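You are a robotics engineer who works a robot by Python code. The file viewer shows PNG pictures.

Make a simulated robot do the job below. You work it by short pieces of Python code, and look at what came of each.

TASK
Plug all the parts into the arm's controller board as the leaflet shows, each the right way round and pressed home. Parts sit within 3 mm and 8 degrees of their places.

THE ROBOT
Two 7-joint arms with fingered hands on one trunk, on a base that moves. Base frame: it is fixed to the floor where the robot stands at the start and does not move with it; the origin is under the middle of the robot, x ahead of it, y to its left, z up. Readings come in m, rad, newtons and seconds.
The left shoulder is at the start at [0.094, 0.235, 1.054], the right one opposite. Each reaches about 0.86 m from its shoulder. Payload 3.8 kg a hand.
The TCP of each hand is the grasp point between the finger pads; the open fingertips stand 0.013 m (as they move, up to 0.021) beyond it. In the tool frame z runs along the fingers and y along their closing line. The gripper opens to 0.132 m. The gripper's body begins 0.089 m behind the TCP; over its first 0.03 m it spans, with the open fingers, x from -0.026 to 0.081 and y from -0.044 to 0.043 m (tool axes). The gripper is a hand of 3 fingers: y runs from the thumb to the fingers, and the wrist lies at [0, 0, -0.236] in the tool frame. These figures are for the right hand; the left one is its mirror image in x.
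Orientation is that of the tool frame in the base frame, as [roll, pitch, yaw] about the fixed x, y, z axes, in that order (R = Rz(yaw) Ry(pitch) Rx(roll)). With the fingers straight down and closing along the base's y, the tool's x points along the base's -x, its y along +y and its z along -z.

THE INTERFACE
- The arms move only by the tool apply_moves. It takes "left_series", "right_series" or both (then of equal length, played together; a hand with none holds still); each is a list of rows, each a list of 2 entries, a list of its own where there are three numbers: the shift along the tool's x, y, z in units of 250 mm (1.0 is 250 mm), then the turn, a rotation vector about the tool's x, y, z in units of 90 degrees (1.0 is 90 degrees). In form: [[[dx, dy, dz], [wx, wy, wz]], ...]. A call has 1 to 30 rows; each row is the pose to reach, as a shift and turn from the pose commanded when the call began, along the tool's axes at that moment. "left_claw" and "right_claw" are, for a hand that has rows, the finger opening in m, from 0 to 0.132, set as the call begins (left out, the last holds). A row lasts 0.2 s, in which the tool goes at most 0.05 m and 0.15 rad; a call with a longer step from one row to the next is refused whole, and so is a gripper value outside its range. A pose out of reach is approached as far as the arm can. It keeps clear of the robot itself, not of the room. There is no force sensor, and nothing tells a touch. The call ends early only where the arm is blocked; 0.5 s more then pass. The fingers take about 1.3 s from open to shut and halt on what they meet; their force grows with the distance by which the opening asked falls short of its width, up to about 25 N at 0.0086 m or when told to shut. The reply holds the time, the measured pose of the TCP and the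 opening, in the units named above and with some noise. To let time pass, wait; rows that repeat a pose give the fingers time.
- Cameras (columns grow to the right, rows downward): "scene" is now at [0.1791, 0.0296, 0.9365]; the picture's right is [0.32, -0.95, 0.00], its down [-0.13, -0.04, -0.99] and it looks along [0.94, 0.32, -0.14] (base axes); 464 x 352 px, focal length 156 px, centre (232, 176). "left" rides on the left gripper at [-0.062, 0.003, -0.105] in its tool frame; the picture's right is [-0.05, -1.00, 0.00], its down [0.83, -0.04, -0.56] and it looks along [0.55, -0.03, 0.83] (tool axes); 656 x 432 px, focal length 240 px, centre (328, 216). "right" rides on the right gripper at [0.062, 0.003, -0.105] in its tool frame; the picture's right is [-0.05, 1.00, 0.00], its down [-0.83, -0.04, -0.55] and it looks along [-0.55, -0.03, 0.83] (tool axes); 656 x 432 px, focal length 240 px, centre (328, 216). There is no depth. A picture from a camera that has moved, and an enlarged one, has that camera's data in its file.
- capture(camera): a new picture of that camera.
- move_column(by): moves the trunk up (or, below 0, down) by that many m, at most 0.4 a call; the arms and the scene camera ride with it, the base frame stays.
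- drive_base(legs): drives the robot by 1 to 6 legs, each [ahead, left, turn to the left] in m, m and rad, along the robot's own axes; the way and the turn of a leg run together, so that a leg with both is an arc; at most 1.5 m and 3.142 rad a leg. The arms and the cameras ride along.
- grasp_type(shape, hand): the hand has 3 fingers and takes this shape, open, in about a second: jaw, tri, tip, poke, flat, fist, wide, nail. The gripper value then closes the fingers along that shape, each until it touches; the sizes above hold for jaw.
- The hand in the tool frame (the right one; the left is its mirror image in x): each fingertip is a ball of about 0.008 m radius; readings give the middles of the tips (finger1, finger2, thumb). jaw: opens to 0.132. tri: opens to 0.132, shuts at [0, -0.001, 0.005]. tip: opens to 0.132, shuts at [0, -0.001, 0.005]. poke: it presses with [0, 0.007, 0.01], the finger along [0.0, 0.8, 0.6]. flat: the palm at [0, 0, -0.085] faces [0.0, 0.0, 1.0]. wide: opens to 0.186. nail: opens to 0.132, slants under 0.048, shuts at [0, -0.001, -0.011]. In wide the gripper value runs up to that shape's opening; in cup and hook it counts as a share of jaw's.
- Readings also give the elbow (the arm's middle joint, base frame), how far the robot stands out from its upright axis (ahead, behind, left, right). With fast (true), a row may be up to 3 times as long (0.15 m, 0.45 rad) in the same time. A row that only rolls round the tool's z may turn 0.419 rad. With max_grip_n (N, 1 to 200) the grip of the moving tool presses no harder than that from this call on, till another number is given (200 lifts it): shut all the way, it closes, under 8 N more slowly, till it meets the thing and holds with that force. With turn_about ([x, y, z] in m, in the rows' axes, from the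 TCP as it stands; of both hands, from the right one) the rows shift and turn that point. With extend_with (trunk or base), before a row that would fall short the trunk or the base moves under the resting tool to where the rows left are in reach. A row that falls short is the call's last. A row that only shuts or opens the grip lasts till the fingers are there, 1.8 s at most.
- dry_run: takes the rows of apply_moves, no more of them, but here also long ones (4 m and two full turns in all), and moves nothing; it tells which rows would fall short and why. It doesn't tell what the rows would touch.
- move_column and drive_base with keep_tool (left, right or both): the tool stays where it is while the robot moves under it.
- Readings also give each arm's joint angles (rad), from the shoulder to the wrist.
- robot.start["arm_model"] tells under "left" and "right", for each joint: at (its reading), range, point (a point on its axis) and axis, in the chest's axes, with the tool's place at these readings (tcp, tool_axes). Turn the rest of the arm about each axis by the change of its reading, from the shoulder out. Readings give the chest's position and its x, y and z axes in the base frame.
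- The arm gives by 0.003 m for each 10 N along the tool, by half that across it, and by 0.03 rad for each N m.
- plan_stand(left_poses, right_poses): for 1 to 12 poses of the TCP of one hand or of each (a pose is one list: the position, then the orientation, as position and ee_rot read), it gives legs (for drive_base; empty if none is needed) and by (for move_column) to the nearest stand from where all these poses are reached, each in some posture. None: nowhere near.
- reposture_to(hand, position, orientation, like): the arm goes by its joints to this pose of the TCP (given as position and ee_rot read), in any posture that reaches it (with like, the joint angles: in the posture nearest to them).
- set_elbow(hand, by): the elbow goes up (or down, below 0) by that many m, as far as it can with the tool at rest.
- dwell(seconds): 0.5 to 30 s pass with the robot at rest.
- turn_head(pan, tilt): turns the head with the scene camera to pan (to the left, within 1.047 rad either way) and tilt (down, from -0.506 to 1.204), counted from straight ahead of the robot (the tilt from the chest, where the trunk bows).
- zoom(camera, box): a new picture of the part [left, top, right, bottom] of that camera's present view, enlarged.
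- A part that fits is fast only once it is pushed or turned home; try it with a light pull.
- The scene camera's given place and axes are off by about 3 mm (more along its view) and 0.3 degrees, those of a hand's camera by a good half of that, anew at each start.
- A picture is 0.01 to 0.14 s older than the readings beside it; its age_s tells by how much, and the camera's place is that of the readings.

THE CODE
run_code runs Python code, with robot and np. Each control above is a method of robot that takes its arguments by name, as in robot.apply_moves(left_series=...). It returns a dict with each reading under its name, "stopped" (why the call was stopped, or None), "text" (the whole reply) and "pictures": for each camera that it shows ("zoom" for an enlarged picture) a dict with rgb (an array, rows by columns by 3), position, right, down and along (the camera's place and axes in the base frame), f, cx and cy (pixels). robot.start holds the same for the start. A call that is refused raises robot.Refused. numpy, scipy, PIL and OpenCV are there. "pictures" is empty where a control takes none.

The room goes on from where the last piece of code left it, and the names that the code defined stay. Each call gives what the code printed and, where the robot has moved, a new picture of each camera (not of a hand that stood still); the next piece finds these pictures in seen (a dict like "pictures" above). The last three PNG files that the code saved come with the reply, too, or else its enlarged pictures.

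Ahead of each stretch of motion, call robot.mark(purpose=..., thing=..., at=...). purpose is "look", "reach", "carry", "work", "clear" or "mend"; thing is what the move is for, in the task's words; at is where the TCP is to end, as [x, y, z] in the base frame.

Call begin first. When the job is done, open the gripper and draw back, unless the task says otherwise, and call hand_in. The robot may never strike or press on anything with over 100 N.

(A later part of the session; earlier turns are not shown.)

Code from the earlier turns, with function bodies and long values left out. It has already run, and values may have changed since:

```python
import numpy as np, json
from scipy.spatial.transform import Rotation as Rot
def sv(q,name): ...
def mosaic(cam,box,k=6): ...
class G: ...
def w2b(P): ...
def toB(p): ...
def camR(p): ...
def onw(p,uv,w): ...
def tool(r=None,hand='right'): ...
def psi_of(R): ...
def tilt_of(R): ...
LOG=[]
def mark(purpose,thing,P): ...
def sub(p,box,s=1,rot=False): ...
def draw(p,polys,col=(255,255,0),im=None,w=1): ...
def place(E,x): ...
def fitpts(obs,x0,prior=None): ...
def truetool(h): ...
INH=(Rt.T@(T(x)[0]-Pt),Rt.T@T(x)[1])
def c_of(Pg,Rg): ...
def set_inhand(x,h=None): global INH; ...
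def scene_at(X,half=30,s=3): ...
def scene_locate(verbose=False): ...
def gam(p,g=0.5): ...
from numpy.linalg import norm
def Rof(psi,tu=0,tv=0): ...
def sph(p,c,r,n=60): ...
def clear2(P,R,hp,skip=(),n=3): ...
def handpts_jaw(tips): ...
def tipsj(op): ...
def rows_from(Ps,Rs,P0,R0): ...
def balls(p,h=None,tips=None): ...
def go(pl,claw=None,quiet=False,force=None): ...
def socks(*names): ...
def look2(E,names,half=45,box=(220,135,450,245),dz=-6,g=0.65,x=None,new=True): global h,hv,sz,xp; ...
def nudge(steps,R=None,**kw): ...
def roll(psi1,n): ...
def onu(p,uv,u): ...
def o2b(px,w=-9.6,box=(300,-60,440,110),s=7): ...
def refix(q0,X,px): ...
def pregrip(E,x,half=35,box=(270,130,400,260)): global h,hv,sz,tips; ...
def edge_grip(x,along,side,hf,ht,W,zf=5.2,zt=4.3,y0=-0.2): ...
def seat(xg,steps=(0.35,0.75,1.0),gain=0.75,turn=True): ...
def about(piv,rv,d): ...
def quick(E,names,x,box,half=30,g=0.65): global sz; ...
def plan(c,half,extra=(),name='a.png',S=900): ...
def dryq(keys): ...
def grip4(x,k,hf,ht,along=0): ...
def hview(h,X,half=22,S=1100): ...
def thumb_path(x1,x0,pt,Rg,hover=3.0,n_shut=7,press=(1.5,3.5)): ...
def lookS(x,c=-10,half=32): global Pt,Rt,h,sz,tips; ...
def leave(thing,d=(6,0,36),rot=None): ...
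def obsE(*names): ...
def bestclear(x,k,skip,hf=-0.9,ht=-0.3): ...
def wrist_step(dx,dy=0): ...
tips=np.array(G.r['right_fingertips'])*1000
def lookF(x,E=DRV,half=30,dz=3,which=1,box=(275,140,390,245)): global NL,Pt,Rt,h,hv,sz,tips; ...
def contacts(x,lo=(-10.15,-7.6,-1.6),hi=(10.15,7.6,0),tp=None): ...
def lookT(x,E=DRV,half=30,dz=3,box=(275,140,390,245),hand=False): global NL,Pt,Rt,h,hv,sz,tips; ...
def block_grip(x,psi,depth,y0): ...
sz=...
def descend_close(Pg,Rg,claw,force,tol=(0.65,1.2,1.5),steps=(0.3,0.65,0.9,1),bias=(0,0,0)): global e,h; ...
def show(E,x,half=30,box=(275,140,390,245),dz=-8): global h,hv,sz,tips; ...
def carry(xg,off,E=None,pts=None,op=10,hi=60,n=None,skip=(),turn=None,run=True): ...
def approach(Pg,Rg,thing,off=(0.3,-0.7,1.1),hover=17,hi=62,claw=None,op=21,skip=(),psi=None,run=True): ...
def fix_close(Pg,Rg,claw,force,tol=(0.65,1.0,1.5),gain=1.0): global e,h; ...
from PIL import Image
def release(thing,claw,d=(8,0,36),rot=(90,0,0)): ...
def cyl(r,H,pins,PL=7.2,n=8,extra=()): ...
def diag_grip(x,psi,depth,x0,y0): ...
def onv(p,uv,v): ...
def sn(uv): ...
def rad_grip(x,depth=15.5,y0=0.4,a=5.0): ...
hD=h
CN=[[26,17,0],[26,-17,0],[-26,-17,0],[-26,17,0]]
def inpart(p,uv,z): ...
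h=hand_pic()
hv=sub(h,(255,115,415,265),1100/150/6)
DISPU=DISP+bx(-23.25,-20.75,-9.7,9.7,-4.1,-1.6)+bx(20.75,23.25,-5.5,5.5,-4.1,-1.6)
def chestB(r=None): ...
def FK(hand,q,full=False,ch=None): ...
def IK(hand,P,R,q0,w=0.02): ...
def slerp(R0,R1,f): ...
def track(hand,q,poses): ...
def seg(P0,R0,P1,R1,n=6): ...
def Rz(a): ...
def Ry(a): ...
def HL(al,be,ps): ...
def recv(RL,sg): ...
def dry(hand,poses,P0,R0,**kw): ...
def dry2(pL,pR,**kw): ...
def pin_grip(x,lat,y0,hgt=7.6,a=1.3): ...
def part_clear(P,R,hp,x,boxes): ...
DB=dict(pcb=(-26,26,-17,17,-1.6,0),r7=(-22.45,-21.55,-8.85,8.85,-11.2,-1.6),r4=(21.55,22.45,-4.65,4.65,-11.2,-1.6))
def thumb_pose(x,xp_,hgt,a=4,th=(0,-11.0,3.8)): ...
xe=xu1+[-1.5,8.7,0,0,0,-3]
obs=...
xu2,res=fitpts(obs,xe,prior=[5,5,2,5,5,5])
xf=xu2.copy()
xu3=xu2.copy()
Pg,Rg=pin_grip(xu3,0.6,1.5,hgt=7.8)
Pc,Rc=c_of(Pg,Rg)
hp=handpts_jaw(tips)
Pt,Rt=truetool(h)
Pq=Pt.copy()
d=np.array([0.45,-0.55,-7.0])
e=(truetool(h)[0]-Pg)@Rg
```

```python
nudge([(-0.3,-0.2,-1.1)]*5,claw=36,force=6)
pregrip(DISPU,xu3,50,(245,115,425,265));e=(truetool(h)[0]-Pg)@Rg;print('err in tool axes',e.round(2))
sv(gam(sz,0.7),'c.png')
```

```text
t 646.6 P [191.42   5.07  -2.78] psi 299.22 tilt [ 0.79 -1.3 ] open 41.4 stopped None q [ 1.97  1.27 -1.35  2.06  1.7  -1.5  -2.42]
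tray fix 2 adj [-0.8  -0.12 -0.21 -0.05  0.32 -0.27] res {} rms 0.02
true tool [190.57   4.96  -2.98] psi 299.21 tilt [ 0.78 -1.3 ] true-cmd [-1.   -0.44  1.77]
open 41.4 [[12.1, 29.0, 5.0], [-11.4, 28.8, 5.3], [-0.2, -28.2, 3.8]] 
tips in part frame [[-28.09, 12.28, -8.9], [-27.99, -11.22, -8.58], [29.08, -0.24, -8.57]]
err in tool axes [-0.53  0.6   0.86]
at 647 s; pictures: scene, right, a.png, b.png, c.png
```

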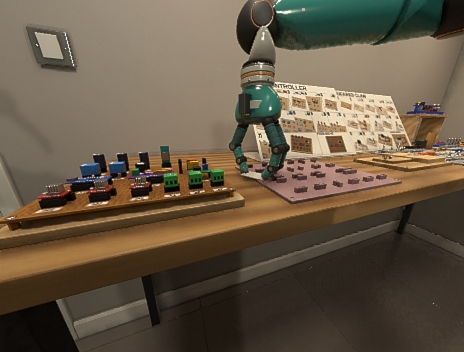

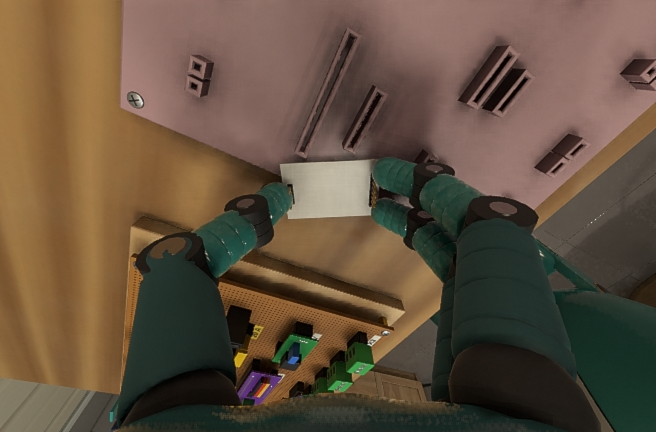

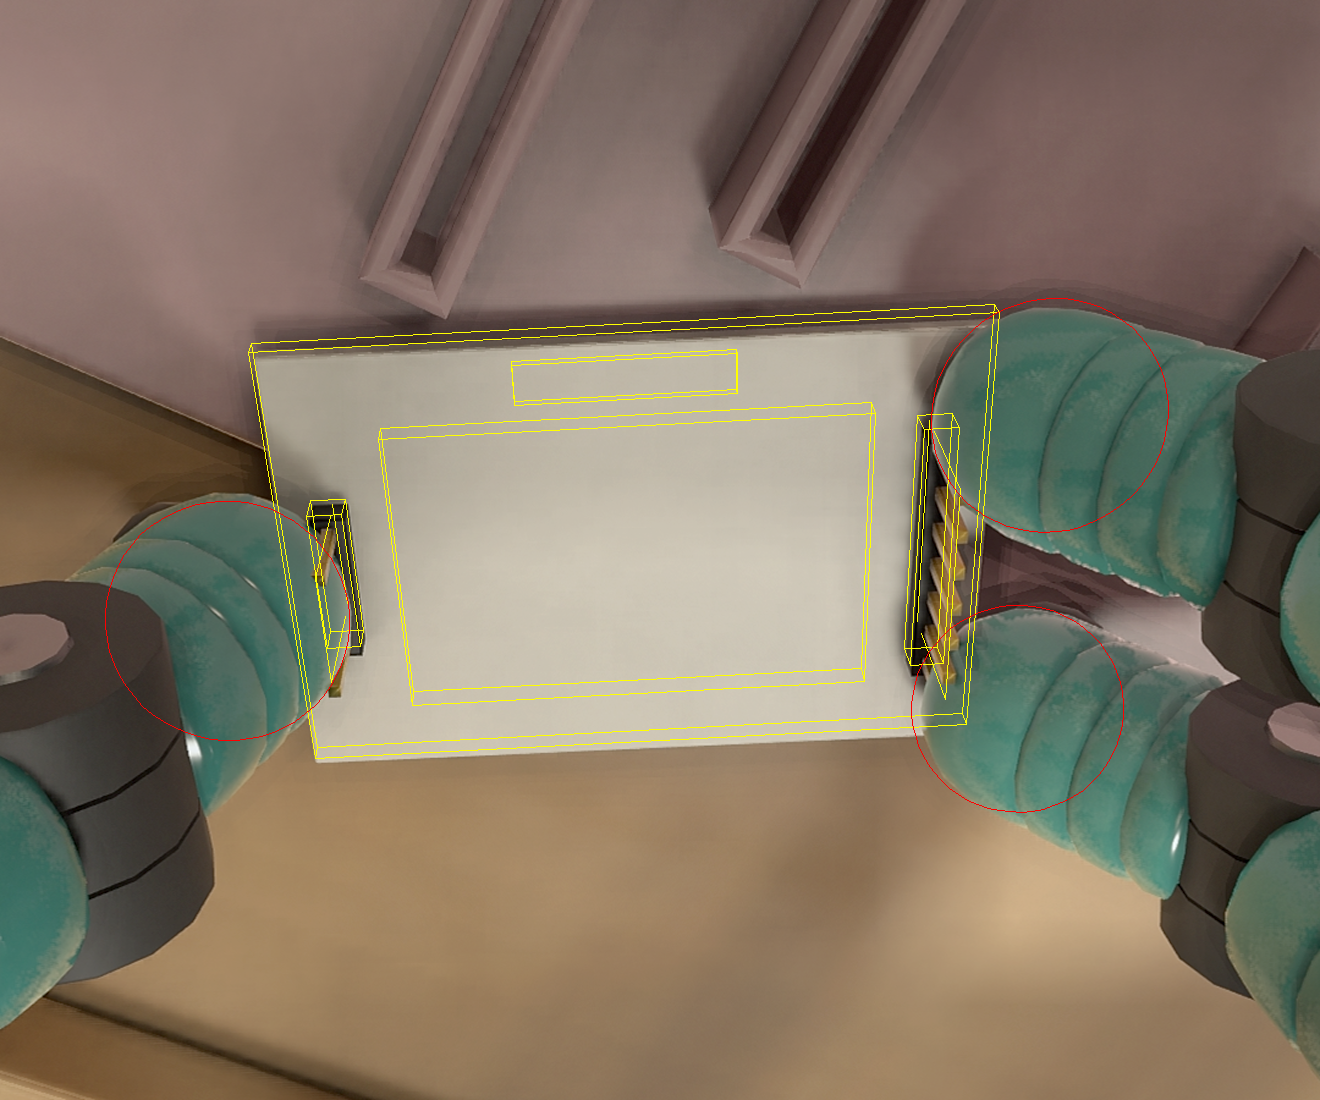

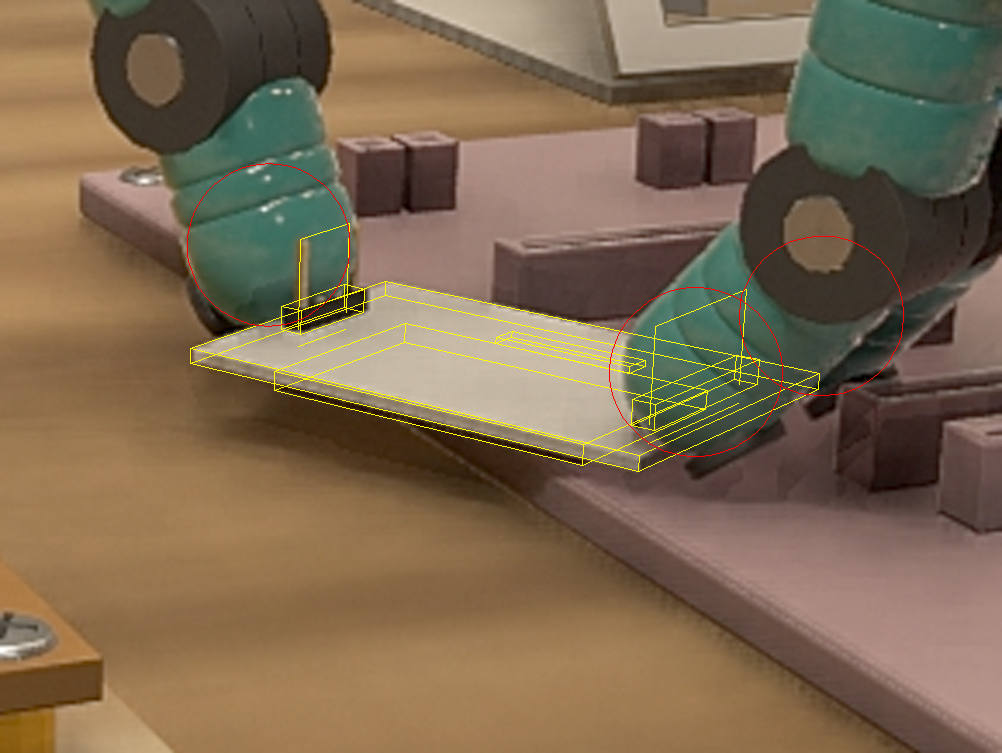

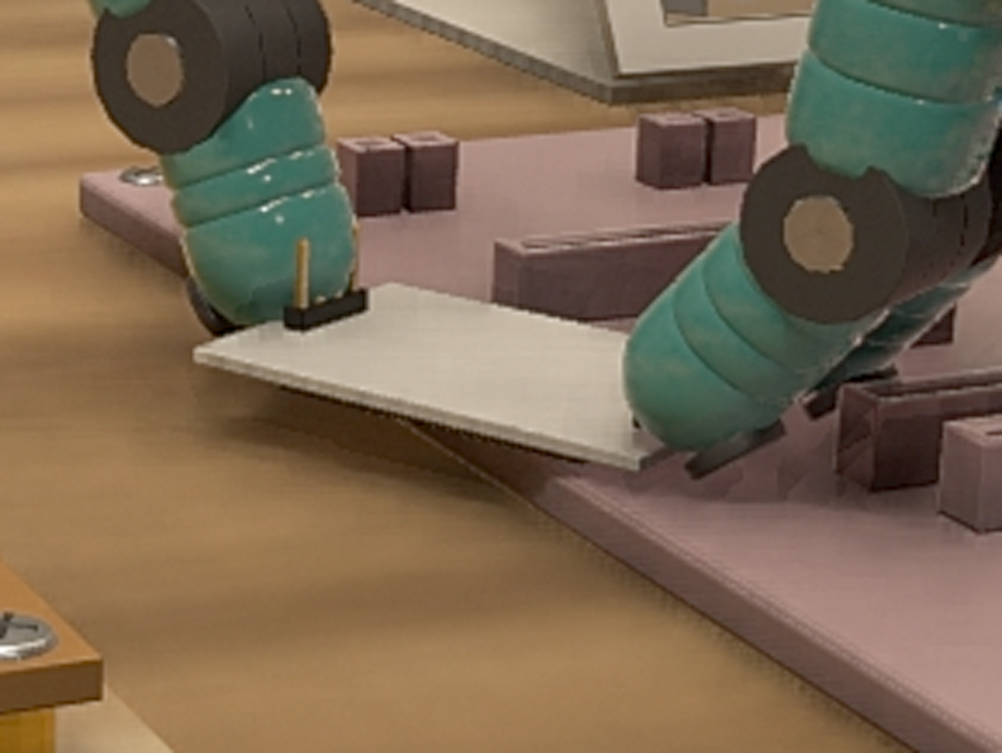

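```python
CU=[[26,17,-1.6],[26,-17,-1.6]]
obs=[(hv,CU,[(251,357),(316,763)]),(sz,[[26,-17,-1.6],[26,17,-1.6],[-26,-17,-1.6]],[(194,348),(390,283),(638,455)])]
xu4,res=fitpts(obs,xu3+[0,0,0,0,0,-0.7],prior=[2,2,0.5,1,1,1]);print(xu4.round(2),np.round(res,2));set_inhand(xu4,h)
mark('carry','display',[140,30,150])
nudge([(0,0,1.5),(0,0,5),(0,0,10),(0,0,15)])
xp=show(DISPU,None,50,(245,115,425,265),dz=0);sv(gam(sz,0.7),'c.png')
```

```text
[190.85   3.7  -15.95 180.21  -0.02 118.61] [ 0.19 -0.16  0.13 -0.12 -0.23 -0.08 -0.2  -0.1   0.03  0.01 -0.01 -0.03  0.05  0.03 -0.    0.05]
in hand [-0.38  0.88 13.  ]
t 647.8 P [191.97   6.59  11.32] psi 299.22 tilt [ 0.79 -1.3 ] open 41.5 stopped None q [ 1.99  1.27 -1.34  2.05  1.73 -1.52 -2.43]
tray fix 2 adj [-1.   -1.03  0.35 -0.49  0.45 -0.1 ] res {} rms 0.01
true tool [190.91   5.51  11.71] psi 299.22 tilt [ 0.77 -1.33] true-cmd [-0.67  0.11  1.45]
open 41.5 [[12.1, 29.0, 5.0], [-11.4, 28.8, 5.3], [-0.2, -28.2, 3.8]]
drawn at [ 191.18    4.25   -1.26 -179.77    0.    118.62]
at 648 s; pictures: scene, right, a.png, b.png, c.png
```

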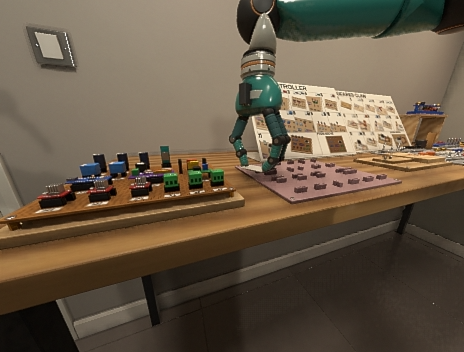

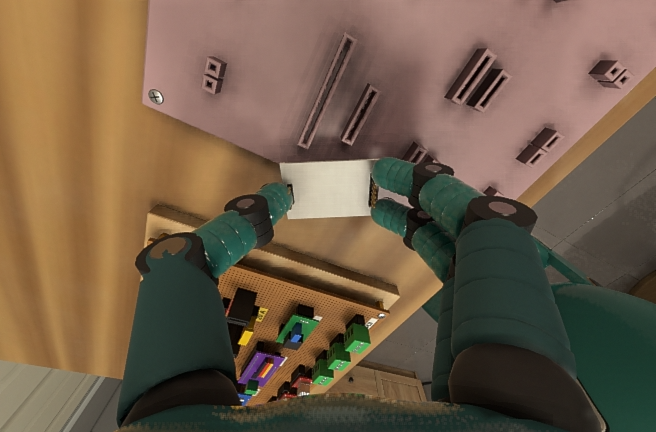

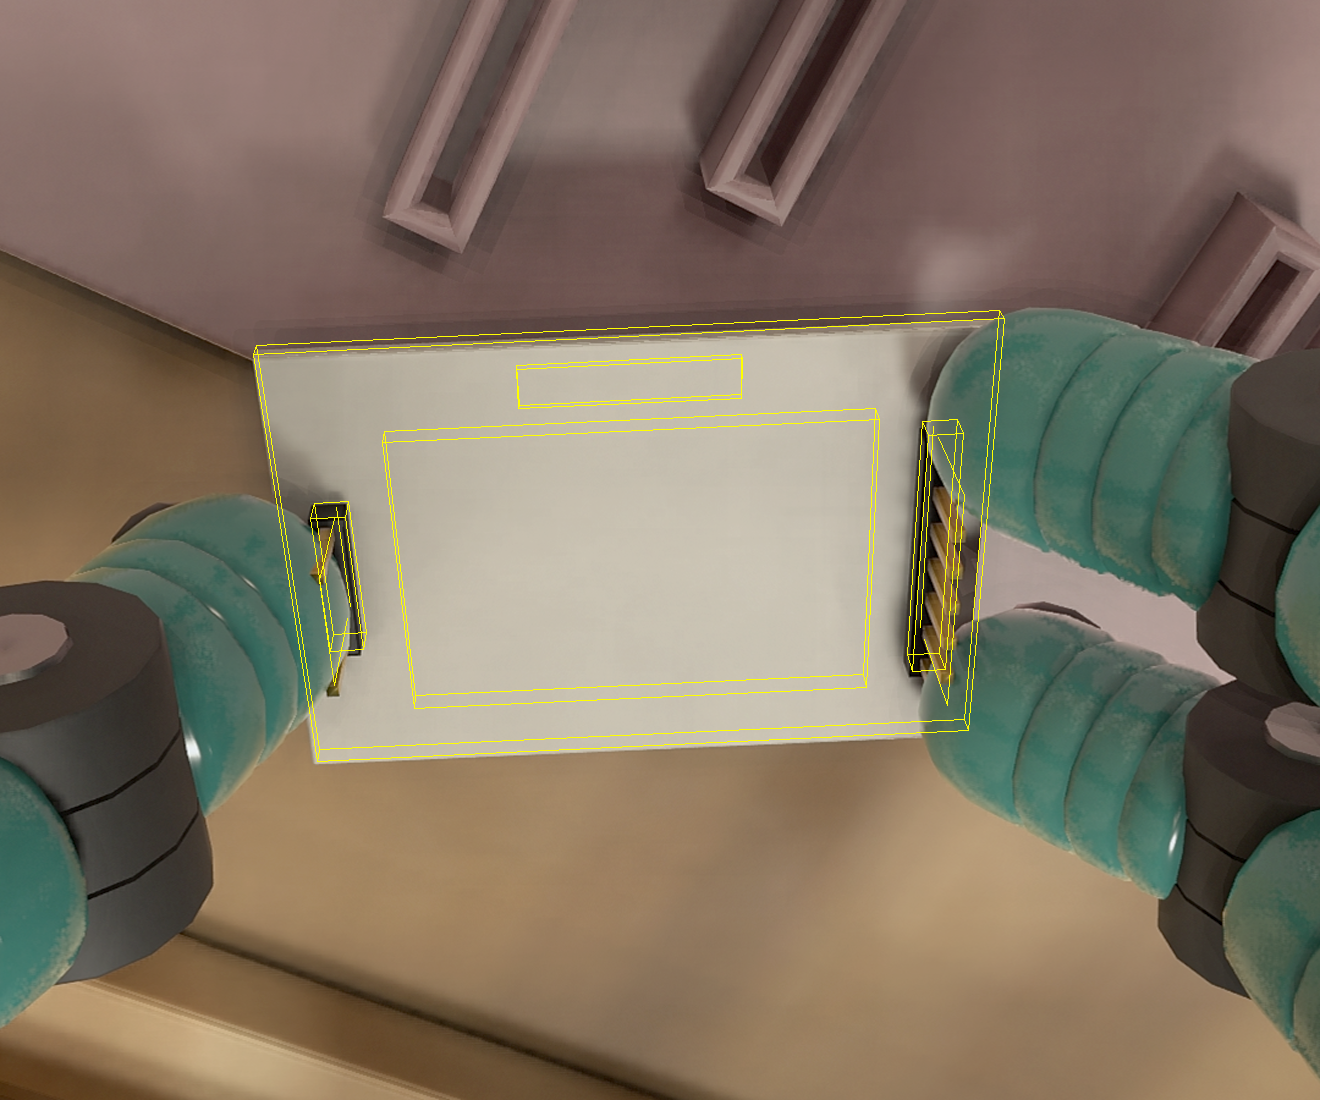

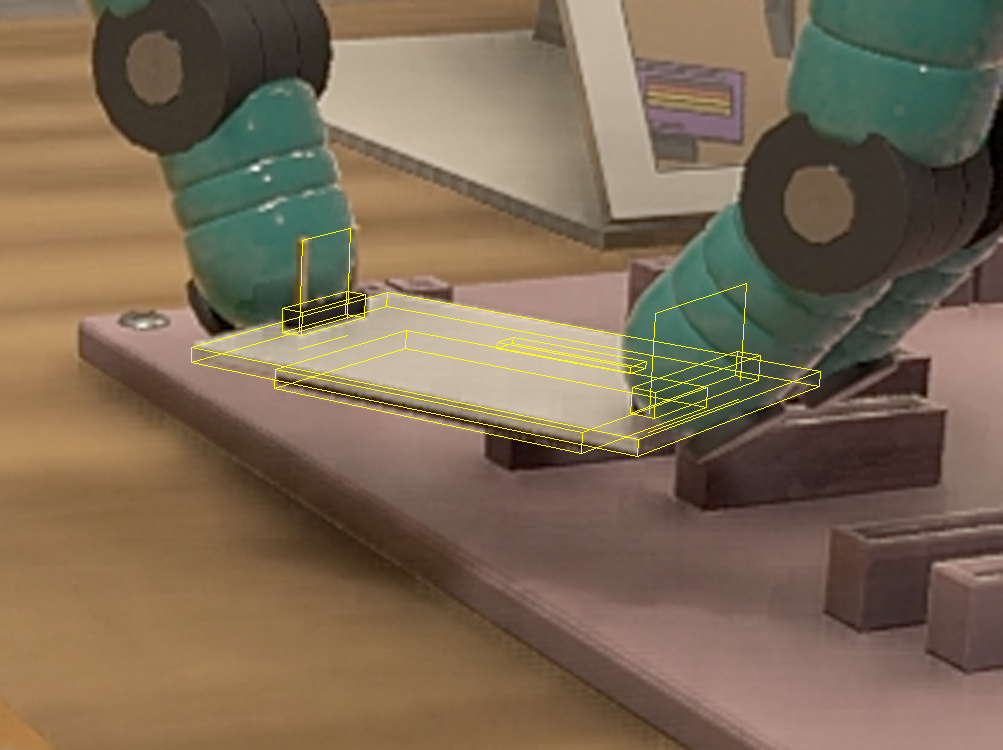

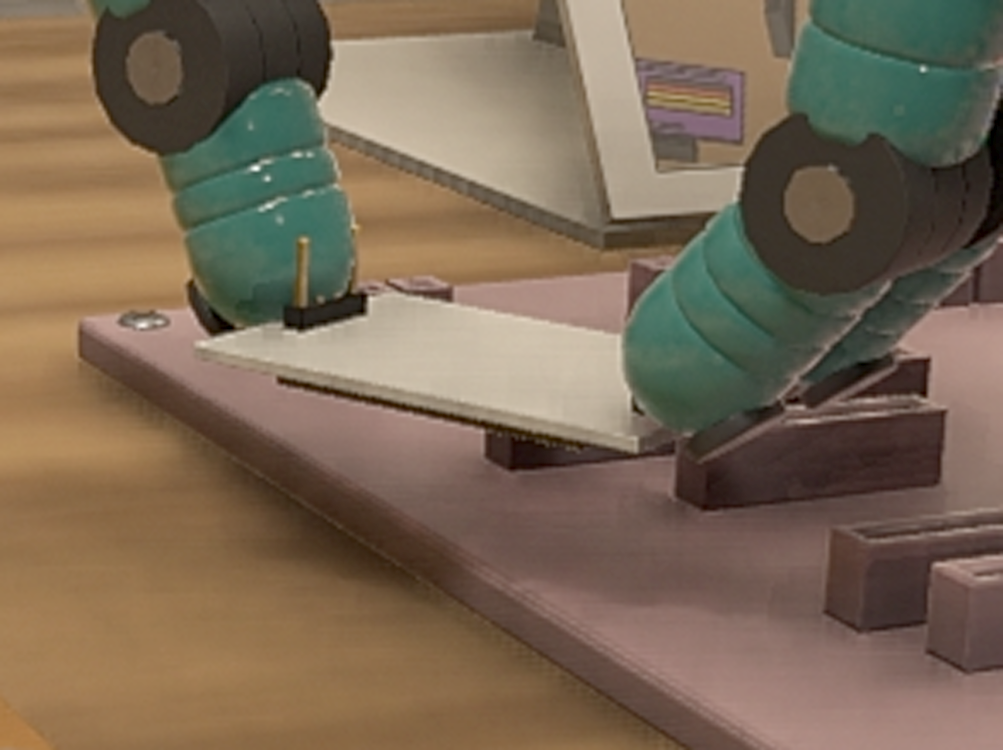

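```python
hU=h
obs=[(hv,CU+[[0,17,-1.6]],[(252,358),(315,763),(622,343)])]
G.cmdL=tool(hand='left')
def Rh(side,al,pitch,psi,tu=0,tv=0): return Rz(al)@Ry(pitch if side=='right' else -pitch)@Rof(psi,tu,tv)
def ease(n):
    t=np.linspace(0,1,n+1)[1:];return t-np.sin(2*np.pi*t)/(2*np.pi)*0.75
PH=np.array([140,30,150.]);AL=-17
RRh=Rh('right',AL,90,228)
def part_of(P,R):
    return P+R@INH[0],R@INH[1]
def recv_pose(t,Rp,side,hf=-0.8,ht=-0.8,along=0,y0=-0.2,zf=5.2,zt=3.9):
    x=np.r_[t,Rot.from_matrix(Rp).as_euler('xyz',degrees=True)];return edge_grip(x,along,side,hf,ht,34,zf=zf,zt=zt,y0=y0)
t,Rp=part_of(PH,RRh)
for side in (1,-1):
    PLg,RLg=recv_pose(t,Rp,side);Rv=Ry(90)@Rz(-AL)@RLg;print(side,PLg.round(1),psi_of(Rv),tilt_of(Rv))
n=20;f=ease(n)
P0,R0=G.cmd;a0=(psi_of(R0),*tilt_of(R0))
fr=np.clip((f-0.02)/0.98,0,1)
pR=[(P0+(PH-P0)*np.array([g**1.5,g**1.5,1-(1-g)**1.6]),Rh('right',AL*k,90*k,a0[0]+(228-a0[0])*k,a0[1]*(1-k),a0[2]*(1-k))) for g,k in zip(f,fr)]
PLg,RLg=recv_pose(t,Rp,1);Rv=Ry(90)@Rz(-AL)@RLg;aL=(psi_of(Rv),*tilt_of(Rv));PL0,RL0=G.cmdL;aL0=(psi_of(RL0),*tilt_of(RL0))
PLs=PLg-RLg[:,2]*45
pL=[(PL0+(PLs-PL0)*g,Rh('left',AL*g,90*g,*(np.array(aL0)+(np.array(aL)-aL0)*g))) for g in f]
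def steps(poses,P0,R0):
    Ps=np.array([P0]+[p for p,_ in poses]);Rs=[R0]+[r for _,r in poses]
    return round(norm(np.diff(Ps,axis=0),axis=1).max(),1),round(max(norm(Rot.from_matrix(a.T@b).as_rotvec()) for a,b in zip(Rs[:-1],Rs[1:])),3)
print(steps(pR,*G.cmd),steps(pL,*G.cmdL))
def both(pL,pR,dry=False,**kw):
    a={}
    if pL: a['left_series']=rows_from([p for p,_ in pL],[r for _,r in pL],*G.cmdL)
    if pR: a['right_series']=rows_from([p for p,_ in pR],[r for _,r in pR],*G.cmd)
    if dry: return robot.dry_run(**a)['text']
    r=robot.apply_moves(**a,**kw);G.r=r;LOG.append({k:v for k,v in r.items() if k!='pictures'})
    if pL: G.cmdL=pL[-1]
    if pR: G.cmd=pR[-1]
    if r['stopped']: print('STOPPED',r['text'])
    for hd,c in (('left',G.cmdL),('right',G.cmd)):
        P,R=tool(hand=hd);print('t %.1f'%r['time_s'],hd,P.round(1),'meas-cmd',(P-c[0]).round(2),np.degrees(Rot.from_matrix(c[1].T@R).as_rotvec()).round(2),'open %.1f'%(r[hd+'_opening']*1000),'q',np.round(r[hd+'_joint angles'],2),'elbow',w2b(r[hd+'_elbow']).round(0))
    return r
print(both(pL,pR,dry=True))
for hd,pp in (('left',pL),('right',pR)):
    q=np.array(G.r[hd+'_joint angles'])
    for i,(P,R) in enumerate(pp):
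        q,e,m=IK(hd,P,R,q)
        if i%4==3: print(hd,i,P.round(0),q.round(2),round(e,3),FK(hd,q,True)[2][[3,5]].round(0).tolist())
print('table front edge',onw(G.sb,np.array([sn((0,292)),sn((100,262)),sn((300,213))]),-25).round(0).tolist())
```

```text
1 [123.9  34.5 150.8] 222.55094537005556 [-0.3161 -2.3749]
-1 [123.9  34.6 150.9] 42.635144212214804 [ 1.9967 -0.2487]
(np.float64(14.7), np.float64(0.192)) (np.float64(40.0), np.float64(0.144))
every row is in reach
left fingertips at the last pose, as now bent (base frame): [[0.671, 0.352, 0.932], [0.655, 0.361, 0.948], [0.751, 0.308, 1.05]]
right fingertips at the last pose, as now bent (base frame): [[0.657, 0.298, 1.007], [0.671, 0.291, 1.024], [0.702, 0.274, 0.976]]
left 3 [-335.    3.  193.] [ 1.95  1.67 -0.89  1.75 -1.12  1.91 -0.83] 0.0 [[-507.0, -226.0, 298.0], [-367.0, 5.0, 428.0]]
left 7 [-224.   15.  182.] [ 1.86  1.58 -0.88  1.76 -0.87  1.61 -0.64] 0.0 [[-498.0, -200.0, 281.0], [-340.0, 30.0, 388.0]]
left 11 [-69.  33. 166.] [ 1.7   1.31 -0.88  1.74 -0.63  1.19 -0.54] 0.0 [[-463.0, -139.0, 220.0], [-268.0, 80.0, 284.0]]
left 15 [ 42.  45. 155.] [ 1.59  0.97 -0.87  1.59 -0.48  1.02 -0.6 ] 0.0 [[-394.0, -89.0, 144.0], [-181.0, 116.0, 188.0]]
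left 19 [ 81.  49. 151.] [ 1.56  0.82 -0.86  1.49 -0.43  1.01 -0.64] 0.0 [[-357.0, -77.0, 114.0], [-142.0, 128.0, 152.0]]
right 3 [190.   6.  29.] [ 1.99  1.35 -1.29  2.06  1.8  -1.46 -2.38] 0.0 [[474.0, -133.0, 269.0], [211.0, 9.0, 265.0]]
right 7 [182.  10.  76.] [ 1.9   1.57 -1.19  2.07  2.06 -1.17 -2.26] 0.0 [[518.0, -192.0, 277.0], [292.0, 3.0, 286.0]]
right 11 [163.  19. 126.] [ 1.7   1.78 -1.17  2.11  2.63 -0.71 -2.34] 0.0 [[546.0, -254.0, 279.0], [363.0, -20.0, 247.0]]
right 15 [147.  27. 147.] [ 0.78  1.57 -0.28  2.12  2.84 -0.54 -2.3 ] 0.0 [[560.0, -268.0, 185.0], [372.0, -35.0, 180.0]]
right 19 [140.  30. 150.] [ 0.7   1.42 -0.21  2.13  2.84 -0.5  -2.27] 0.0 [[555.0, -271.0, 135.0], [366.0, -39.0, 150.0]]
table front edge [[-77.0, -148.0, -25.0], [-25.0, -141.0, -25.0], [182.0, -134.0, -25.0]]
at 648 s; pictures: scene
```

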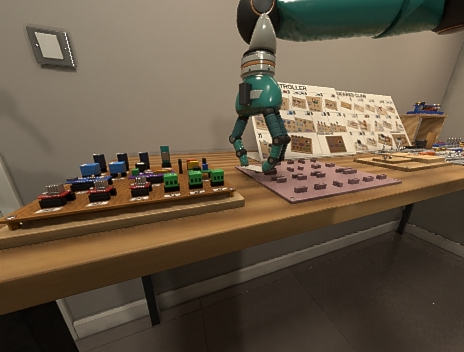

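```python
def ease(n,k=0.6):
    t=np.linspace(0,1,n+1)[1:];return t-np.sin(2*np.pi*t)/(2*np.pi)*k
PH=np.array([140,30,158.]);AL=-14;PIT=85
RRh=Rh('right',AL,PIT,228);t,Rp=part_of(PH,RRh)
PLg,RLg=recv_pose(t,Rp,1);Rv=Ry(180-PIT)@Rz(-AL)@RLg;aL=np.array([psi_of(Rv),*tilt_of(Rv)]);PLs=PLg-RLg[:,2]*45
P0,R0=G.cmd;a0=np.array([psi_of(R0),*tilt_of(R0)]);PL0,RL0=G.cmdL;aL0=np.array([psi_of(RL0),*tilt_of(RL0)])
def poseR(g): return (P0+(PH-P0)*np.array([g**1.5,g**1.5,1-(1-g)**1.6]),Rh('right',AL*g,PIT*g,*(a0+(np.array([228,0,0])-a0)*g)))
def poseL(g): return (PL0+(PLs-PL0)*g,Rh('left',AL*g,(180-PIT)*g,*(aL0+(aL-aL0)*g)))
G1=0.68;f=ease(18,0.45)*G1
pR=[poseR(g) for g in f];pL=[poseL(g) for g in f]
print(steps(pR,*G.cmd),steps(pL,*G.cmdL));tx=both(pL,pR,dry=True);print(tx[:80])
if tx.startswith('every') and max(steps(pR,*G.cmd)[1],steps(pL,*G.cmdL)[1])<0.15:
    mark('mend','display',PH);both(pL,pR,left_claw=0.042)
    m=mosaic('right',(245,115,425,265));sv(gam(m,0.7),'a.png')
```

```text
(np.float64(10.6), np.float64(0.114)) (np.float64(25.0), np.float64(0.094))
every row is in reach
left fingertips at the last pose, as now bent (base frame)
t 651.8 left [-64.4  30.6 167.5] meas-cmd [ 0.38 -0.4  -0.13] [-0.08  0.13  0.13] open 42.2 q [ 1.62  1.32 -0.83  1.77 -0.6   1.12 -0.55] elbow [-466. -145.  206.]
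t 651.8 right [163.6  20.8 134.7] meas-cmd [0.95 1.65 0.58] [-0.13 -0.19  0.03] open 41.2 q [ 1.72  1.76 -1.13  2.07  2.6  -0.78 -2.26] elbow [ 544. -247.  277.]
at 652 s; pictures: scene, right, left, a.png
```

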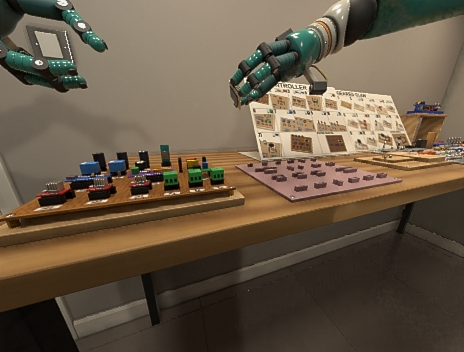

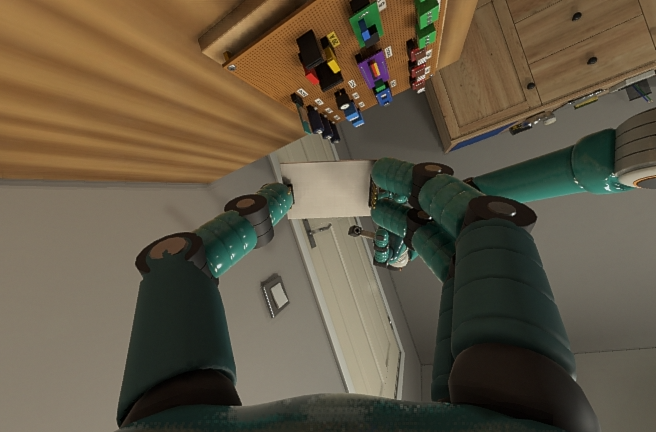

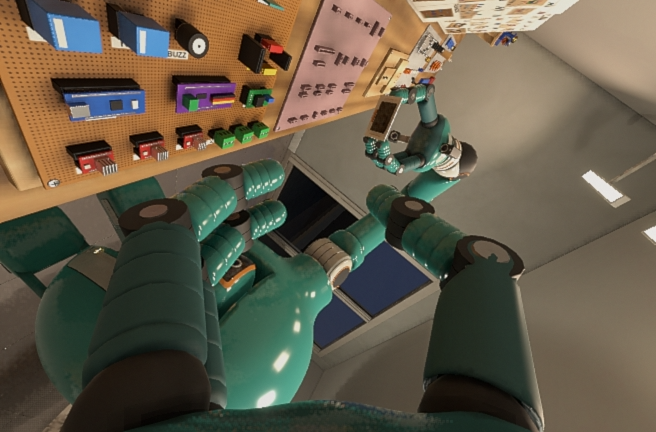

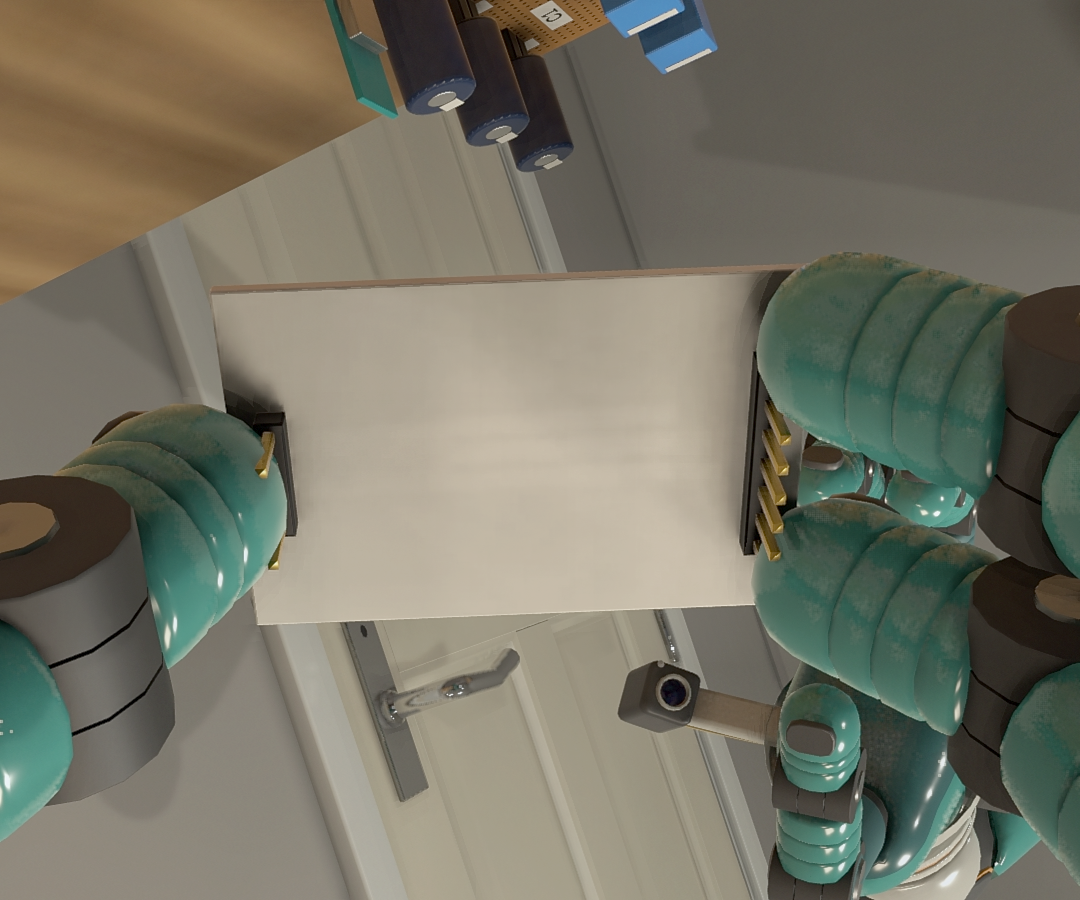

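```python
f=G1+(1-G1)*ease(11,0.55)
pR=[poseR(g) for g in f];pL=[poseL(g) for g in f]
print(steps(pR,*G.cmd),steps(pL,*G.cmdL));tx=both(pL,pR,dry=True);print(tx[:80])
if tx.startswith('every') and max(steps(pR,*G.cmd)[1],steps(pL,*G.cmdL)[1])<0.15:
    both(pL,pR)
    mR=mosaic('right',(235,105,435,275));sv(gam(mR,0.7),'a.png')
    mL=mosaic('left',(235,75,435,275));sv(gam(mL,0.7),'b.png')
    scene_locate();sz=scene_at(PH+[-30,8,0],60);sv(gam(sz,0.7),'c.png')
```

```text
(np.float64(5.0), np.float64(0.09)) (np.float64(20.6), np.float64(0.08))
every row is in reach
left fingertips at the last pose, as now bent (base frame)
t 654.5 left [ 80.6  47.3 151.8] meas-cmd [ 0.01  0.96 -1.81] [-0.17 -0.15  0.16] open 42.3 q [ 1.5   0.84 -0.83  1.57 -0.38  0.92 -0.68] elbow [-364.  -85.   95.]
t 654.5 right [140.1  29.9 160.2] meas-cmd [ 0.1  -0.06  2.22] [-0.17 -0.09  0.04] open 41.1 q [ 0.82  1.52 -0.26  2.1   2.83 -0.57 -2.17] elbow [ 557. -258.  166.]
at 654 s; pictures: scene, right, left, a.png, b.png, c.png
```

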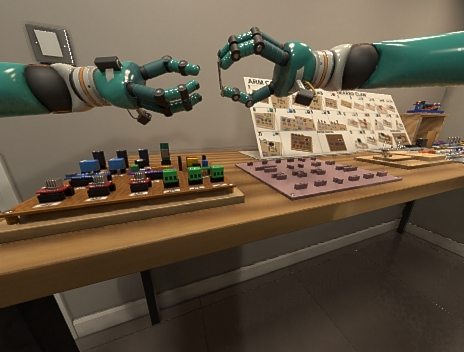

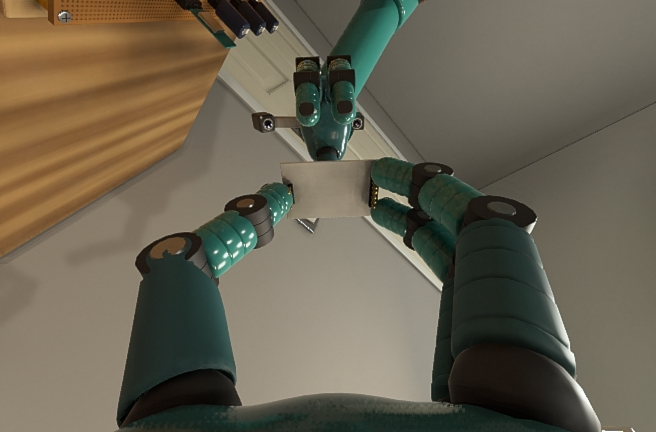

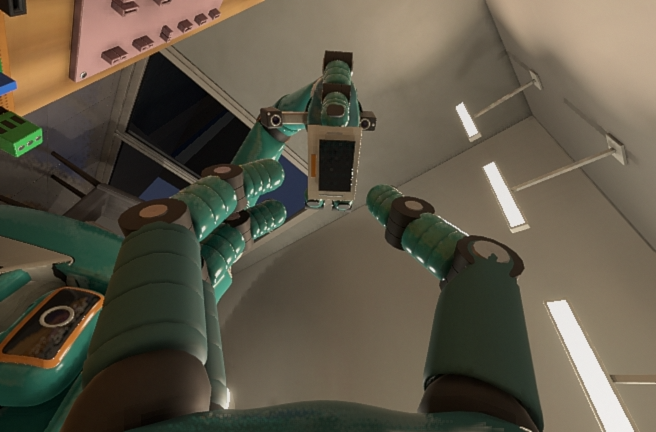

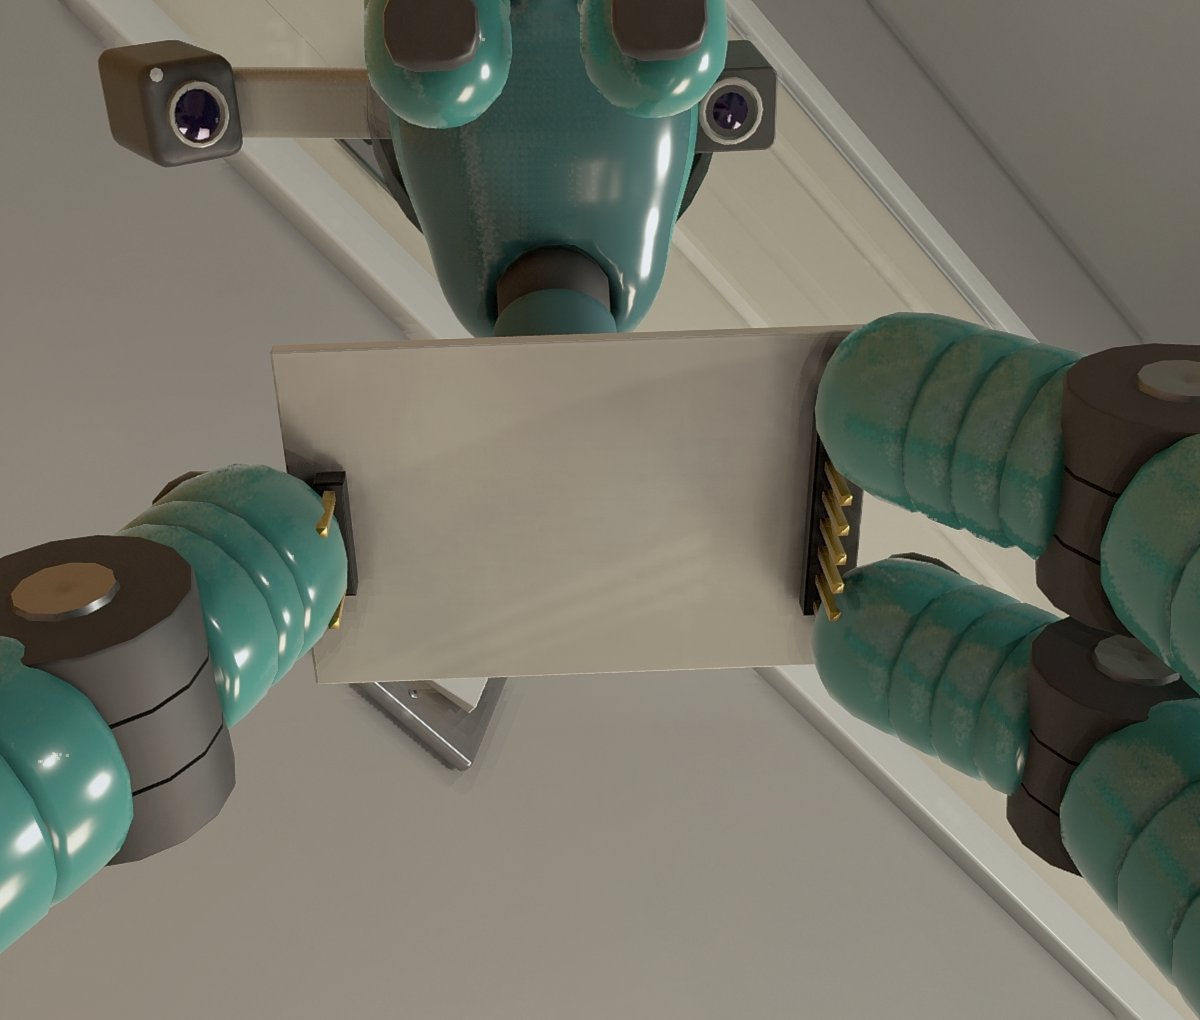

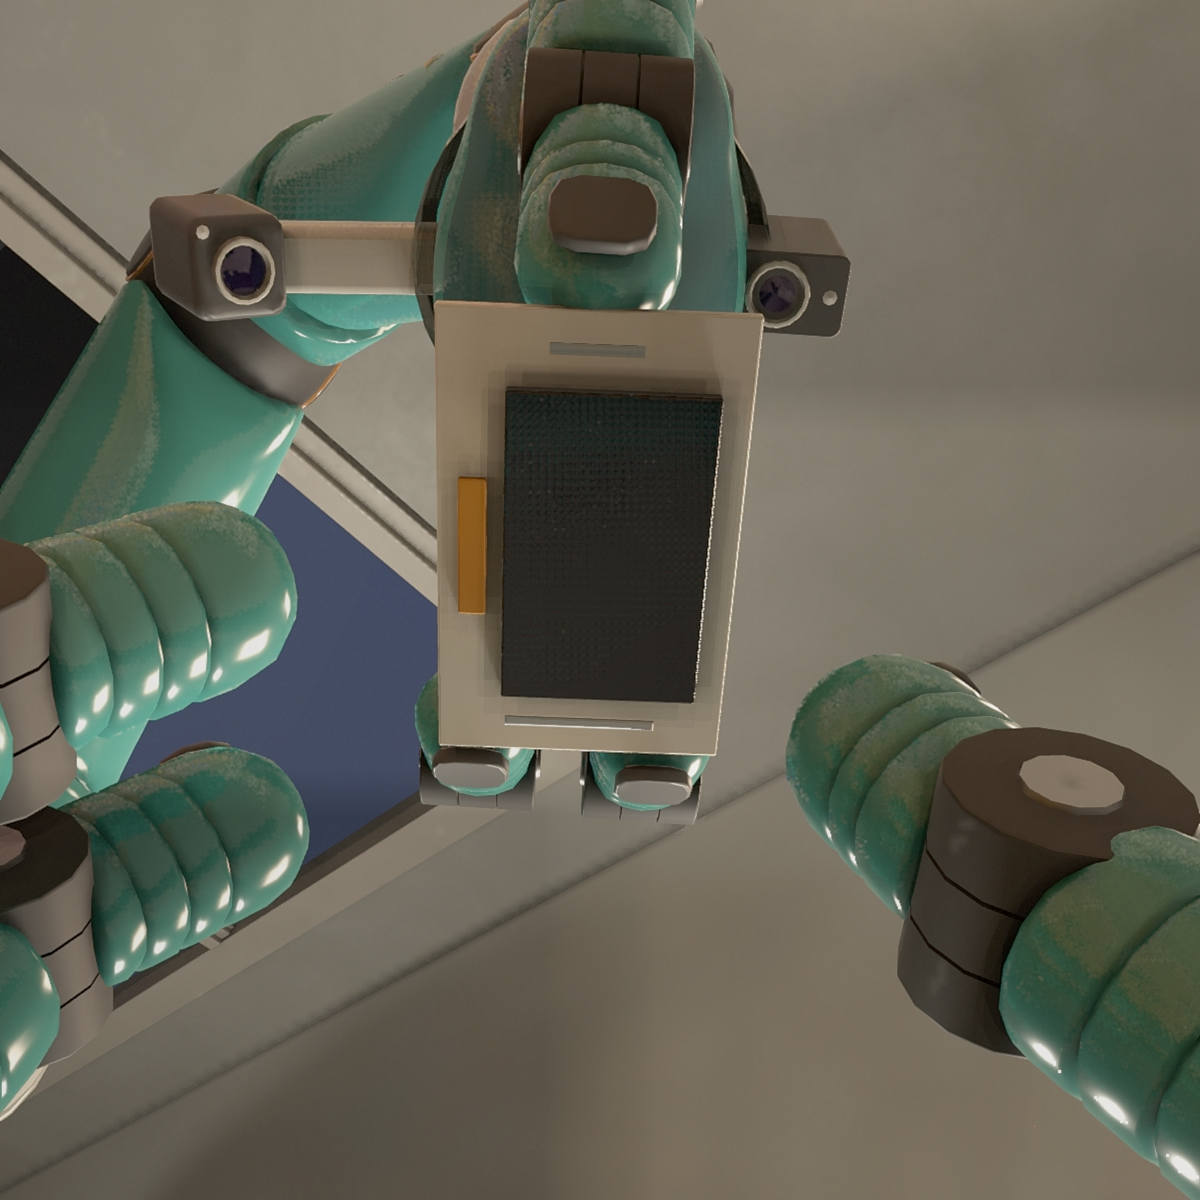

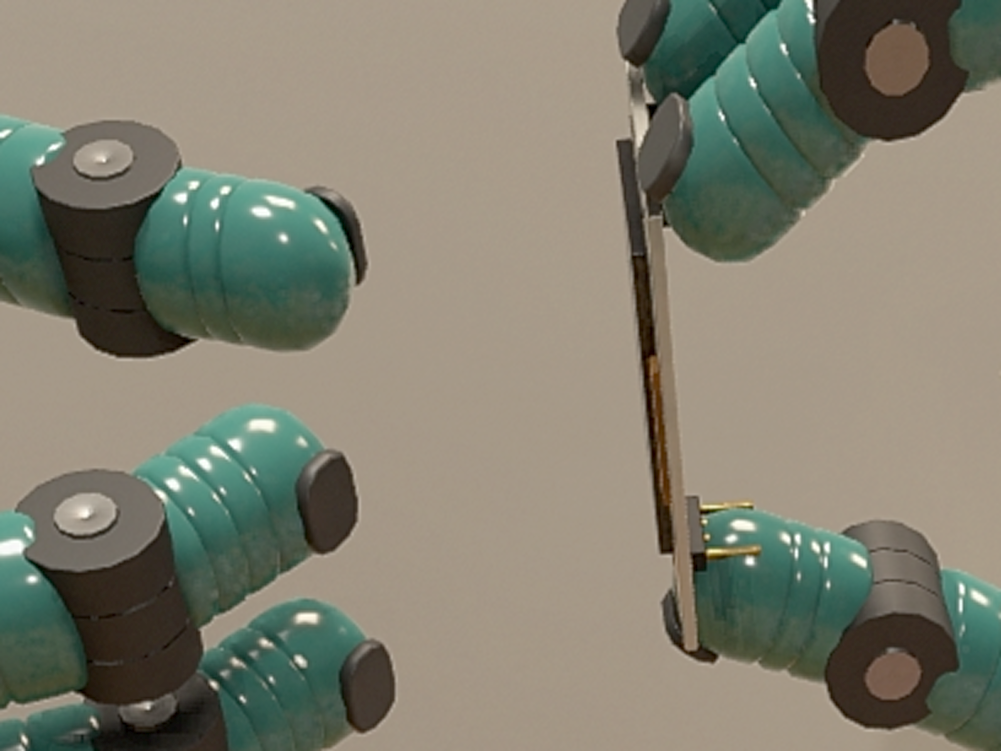

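```python
def intool(m,hand):
    P,R=tool(hand=hand);q=toB(m);o=dict(m);o['position']=R.T@(q['position']-P)
    for k in('right','down','along'): o[k]=R.T@q[k]
    return o
def xof(t,R): return np.r_[t,Rot.from_matrix(R).as_euler('xyz',degrees=True)]
cL=intool(mL,'left');print('left cam in tool',cL['position'].round(2),camR(cL).round(4).tolist())
cRn=intool(mR,'right');print('right nominal',cRn['position'].round(2),camR(cRn).round(4).tolist())
PR,RR=tool();PL,RL=tool(hand='left');t,Rp=part_of(PR,RR)
xa=xof(RL.T@(t-PL),RL.T@Rp);print('by arms',xa.round(2))
xl,res=fitpts([(cL,CN,[(437,304),(763,317),(716,753),(439,746)])],xa,prior=[20,20,20,20,20,20]);print('by left cam',xl.round(2),np.round(res[:8],2))
# left vs mirrored right picture of the hand at the same opening
r_=sub(hD,(200,110,500,300),4/6);l_=mosaic('left',(156,110,456,300));l_=sub(l_,(156,110,456,300),4/6)
A=gam(r_,0.7)['rgb'];B=gam(l_,0.7)['rgb'][:,::-1];H=min(A.shape[0],B.shape[0]);W_=min(A.shape[1],B.shape[1]);print(A.shape,B.shape,r_['cx'],r_['cy'],B.shape[1]-l_['cx'],l_['cy'])
Image.fromarray(np.vstack([A[:H,:W_],B[:H,:W_]])).save('a.png')
tipsL=np.array(G.r['left_fingertips'])*1000;print(tipsL.round(1).tolist())
draw(sz,[sph(sz,PL+RL@tp,r) for tp,r in zip(tipsL,(7.7,7.7,8.5))],col=(255,0,0),im=draw(gam(sz,0.7),place(DISPU,xof(t,Rp)))).save('b.png')
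```

```text
left cam in tool [ -61.45    5.03 -104.66] [[-0.0516, 0.8316, 0.553], [-0.9987, -0.0409, -0.0317], [-0.0037, -0.5539, 0.8326]]
right nominal [  61.74    2.52 -104.81] [[-0.0531, -0.8307, -0.5542], [0.9986, -0.0421, -0.0325], [0.0036, -0.5552, 0.8317]]
by arms [  3.55  -2.66  49.43 178.35   0.02 179.79]
by left cam [  0.95  -2.22  50.52 180.52  -1.02 179.24] [-0.03  0.04  0.05 -0.07 -0.11  0.05  0.09 -0.01]
(760, 1200, 3) (760, 1200, 3) 512.0 424.0 512.0 424.0
[[-11.9, 29.0, 4.5], [12.3, 29.2, 4.8], [-1.0, -30.0, 4.4]]
at 654 s; pictures: a.png, b.png
```

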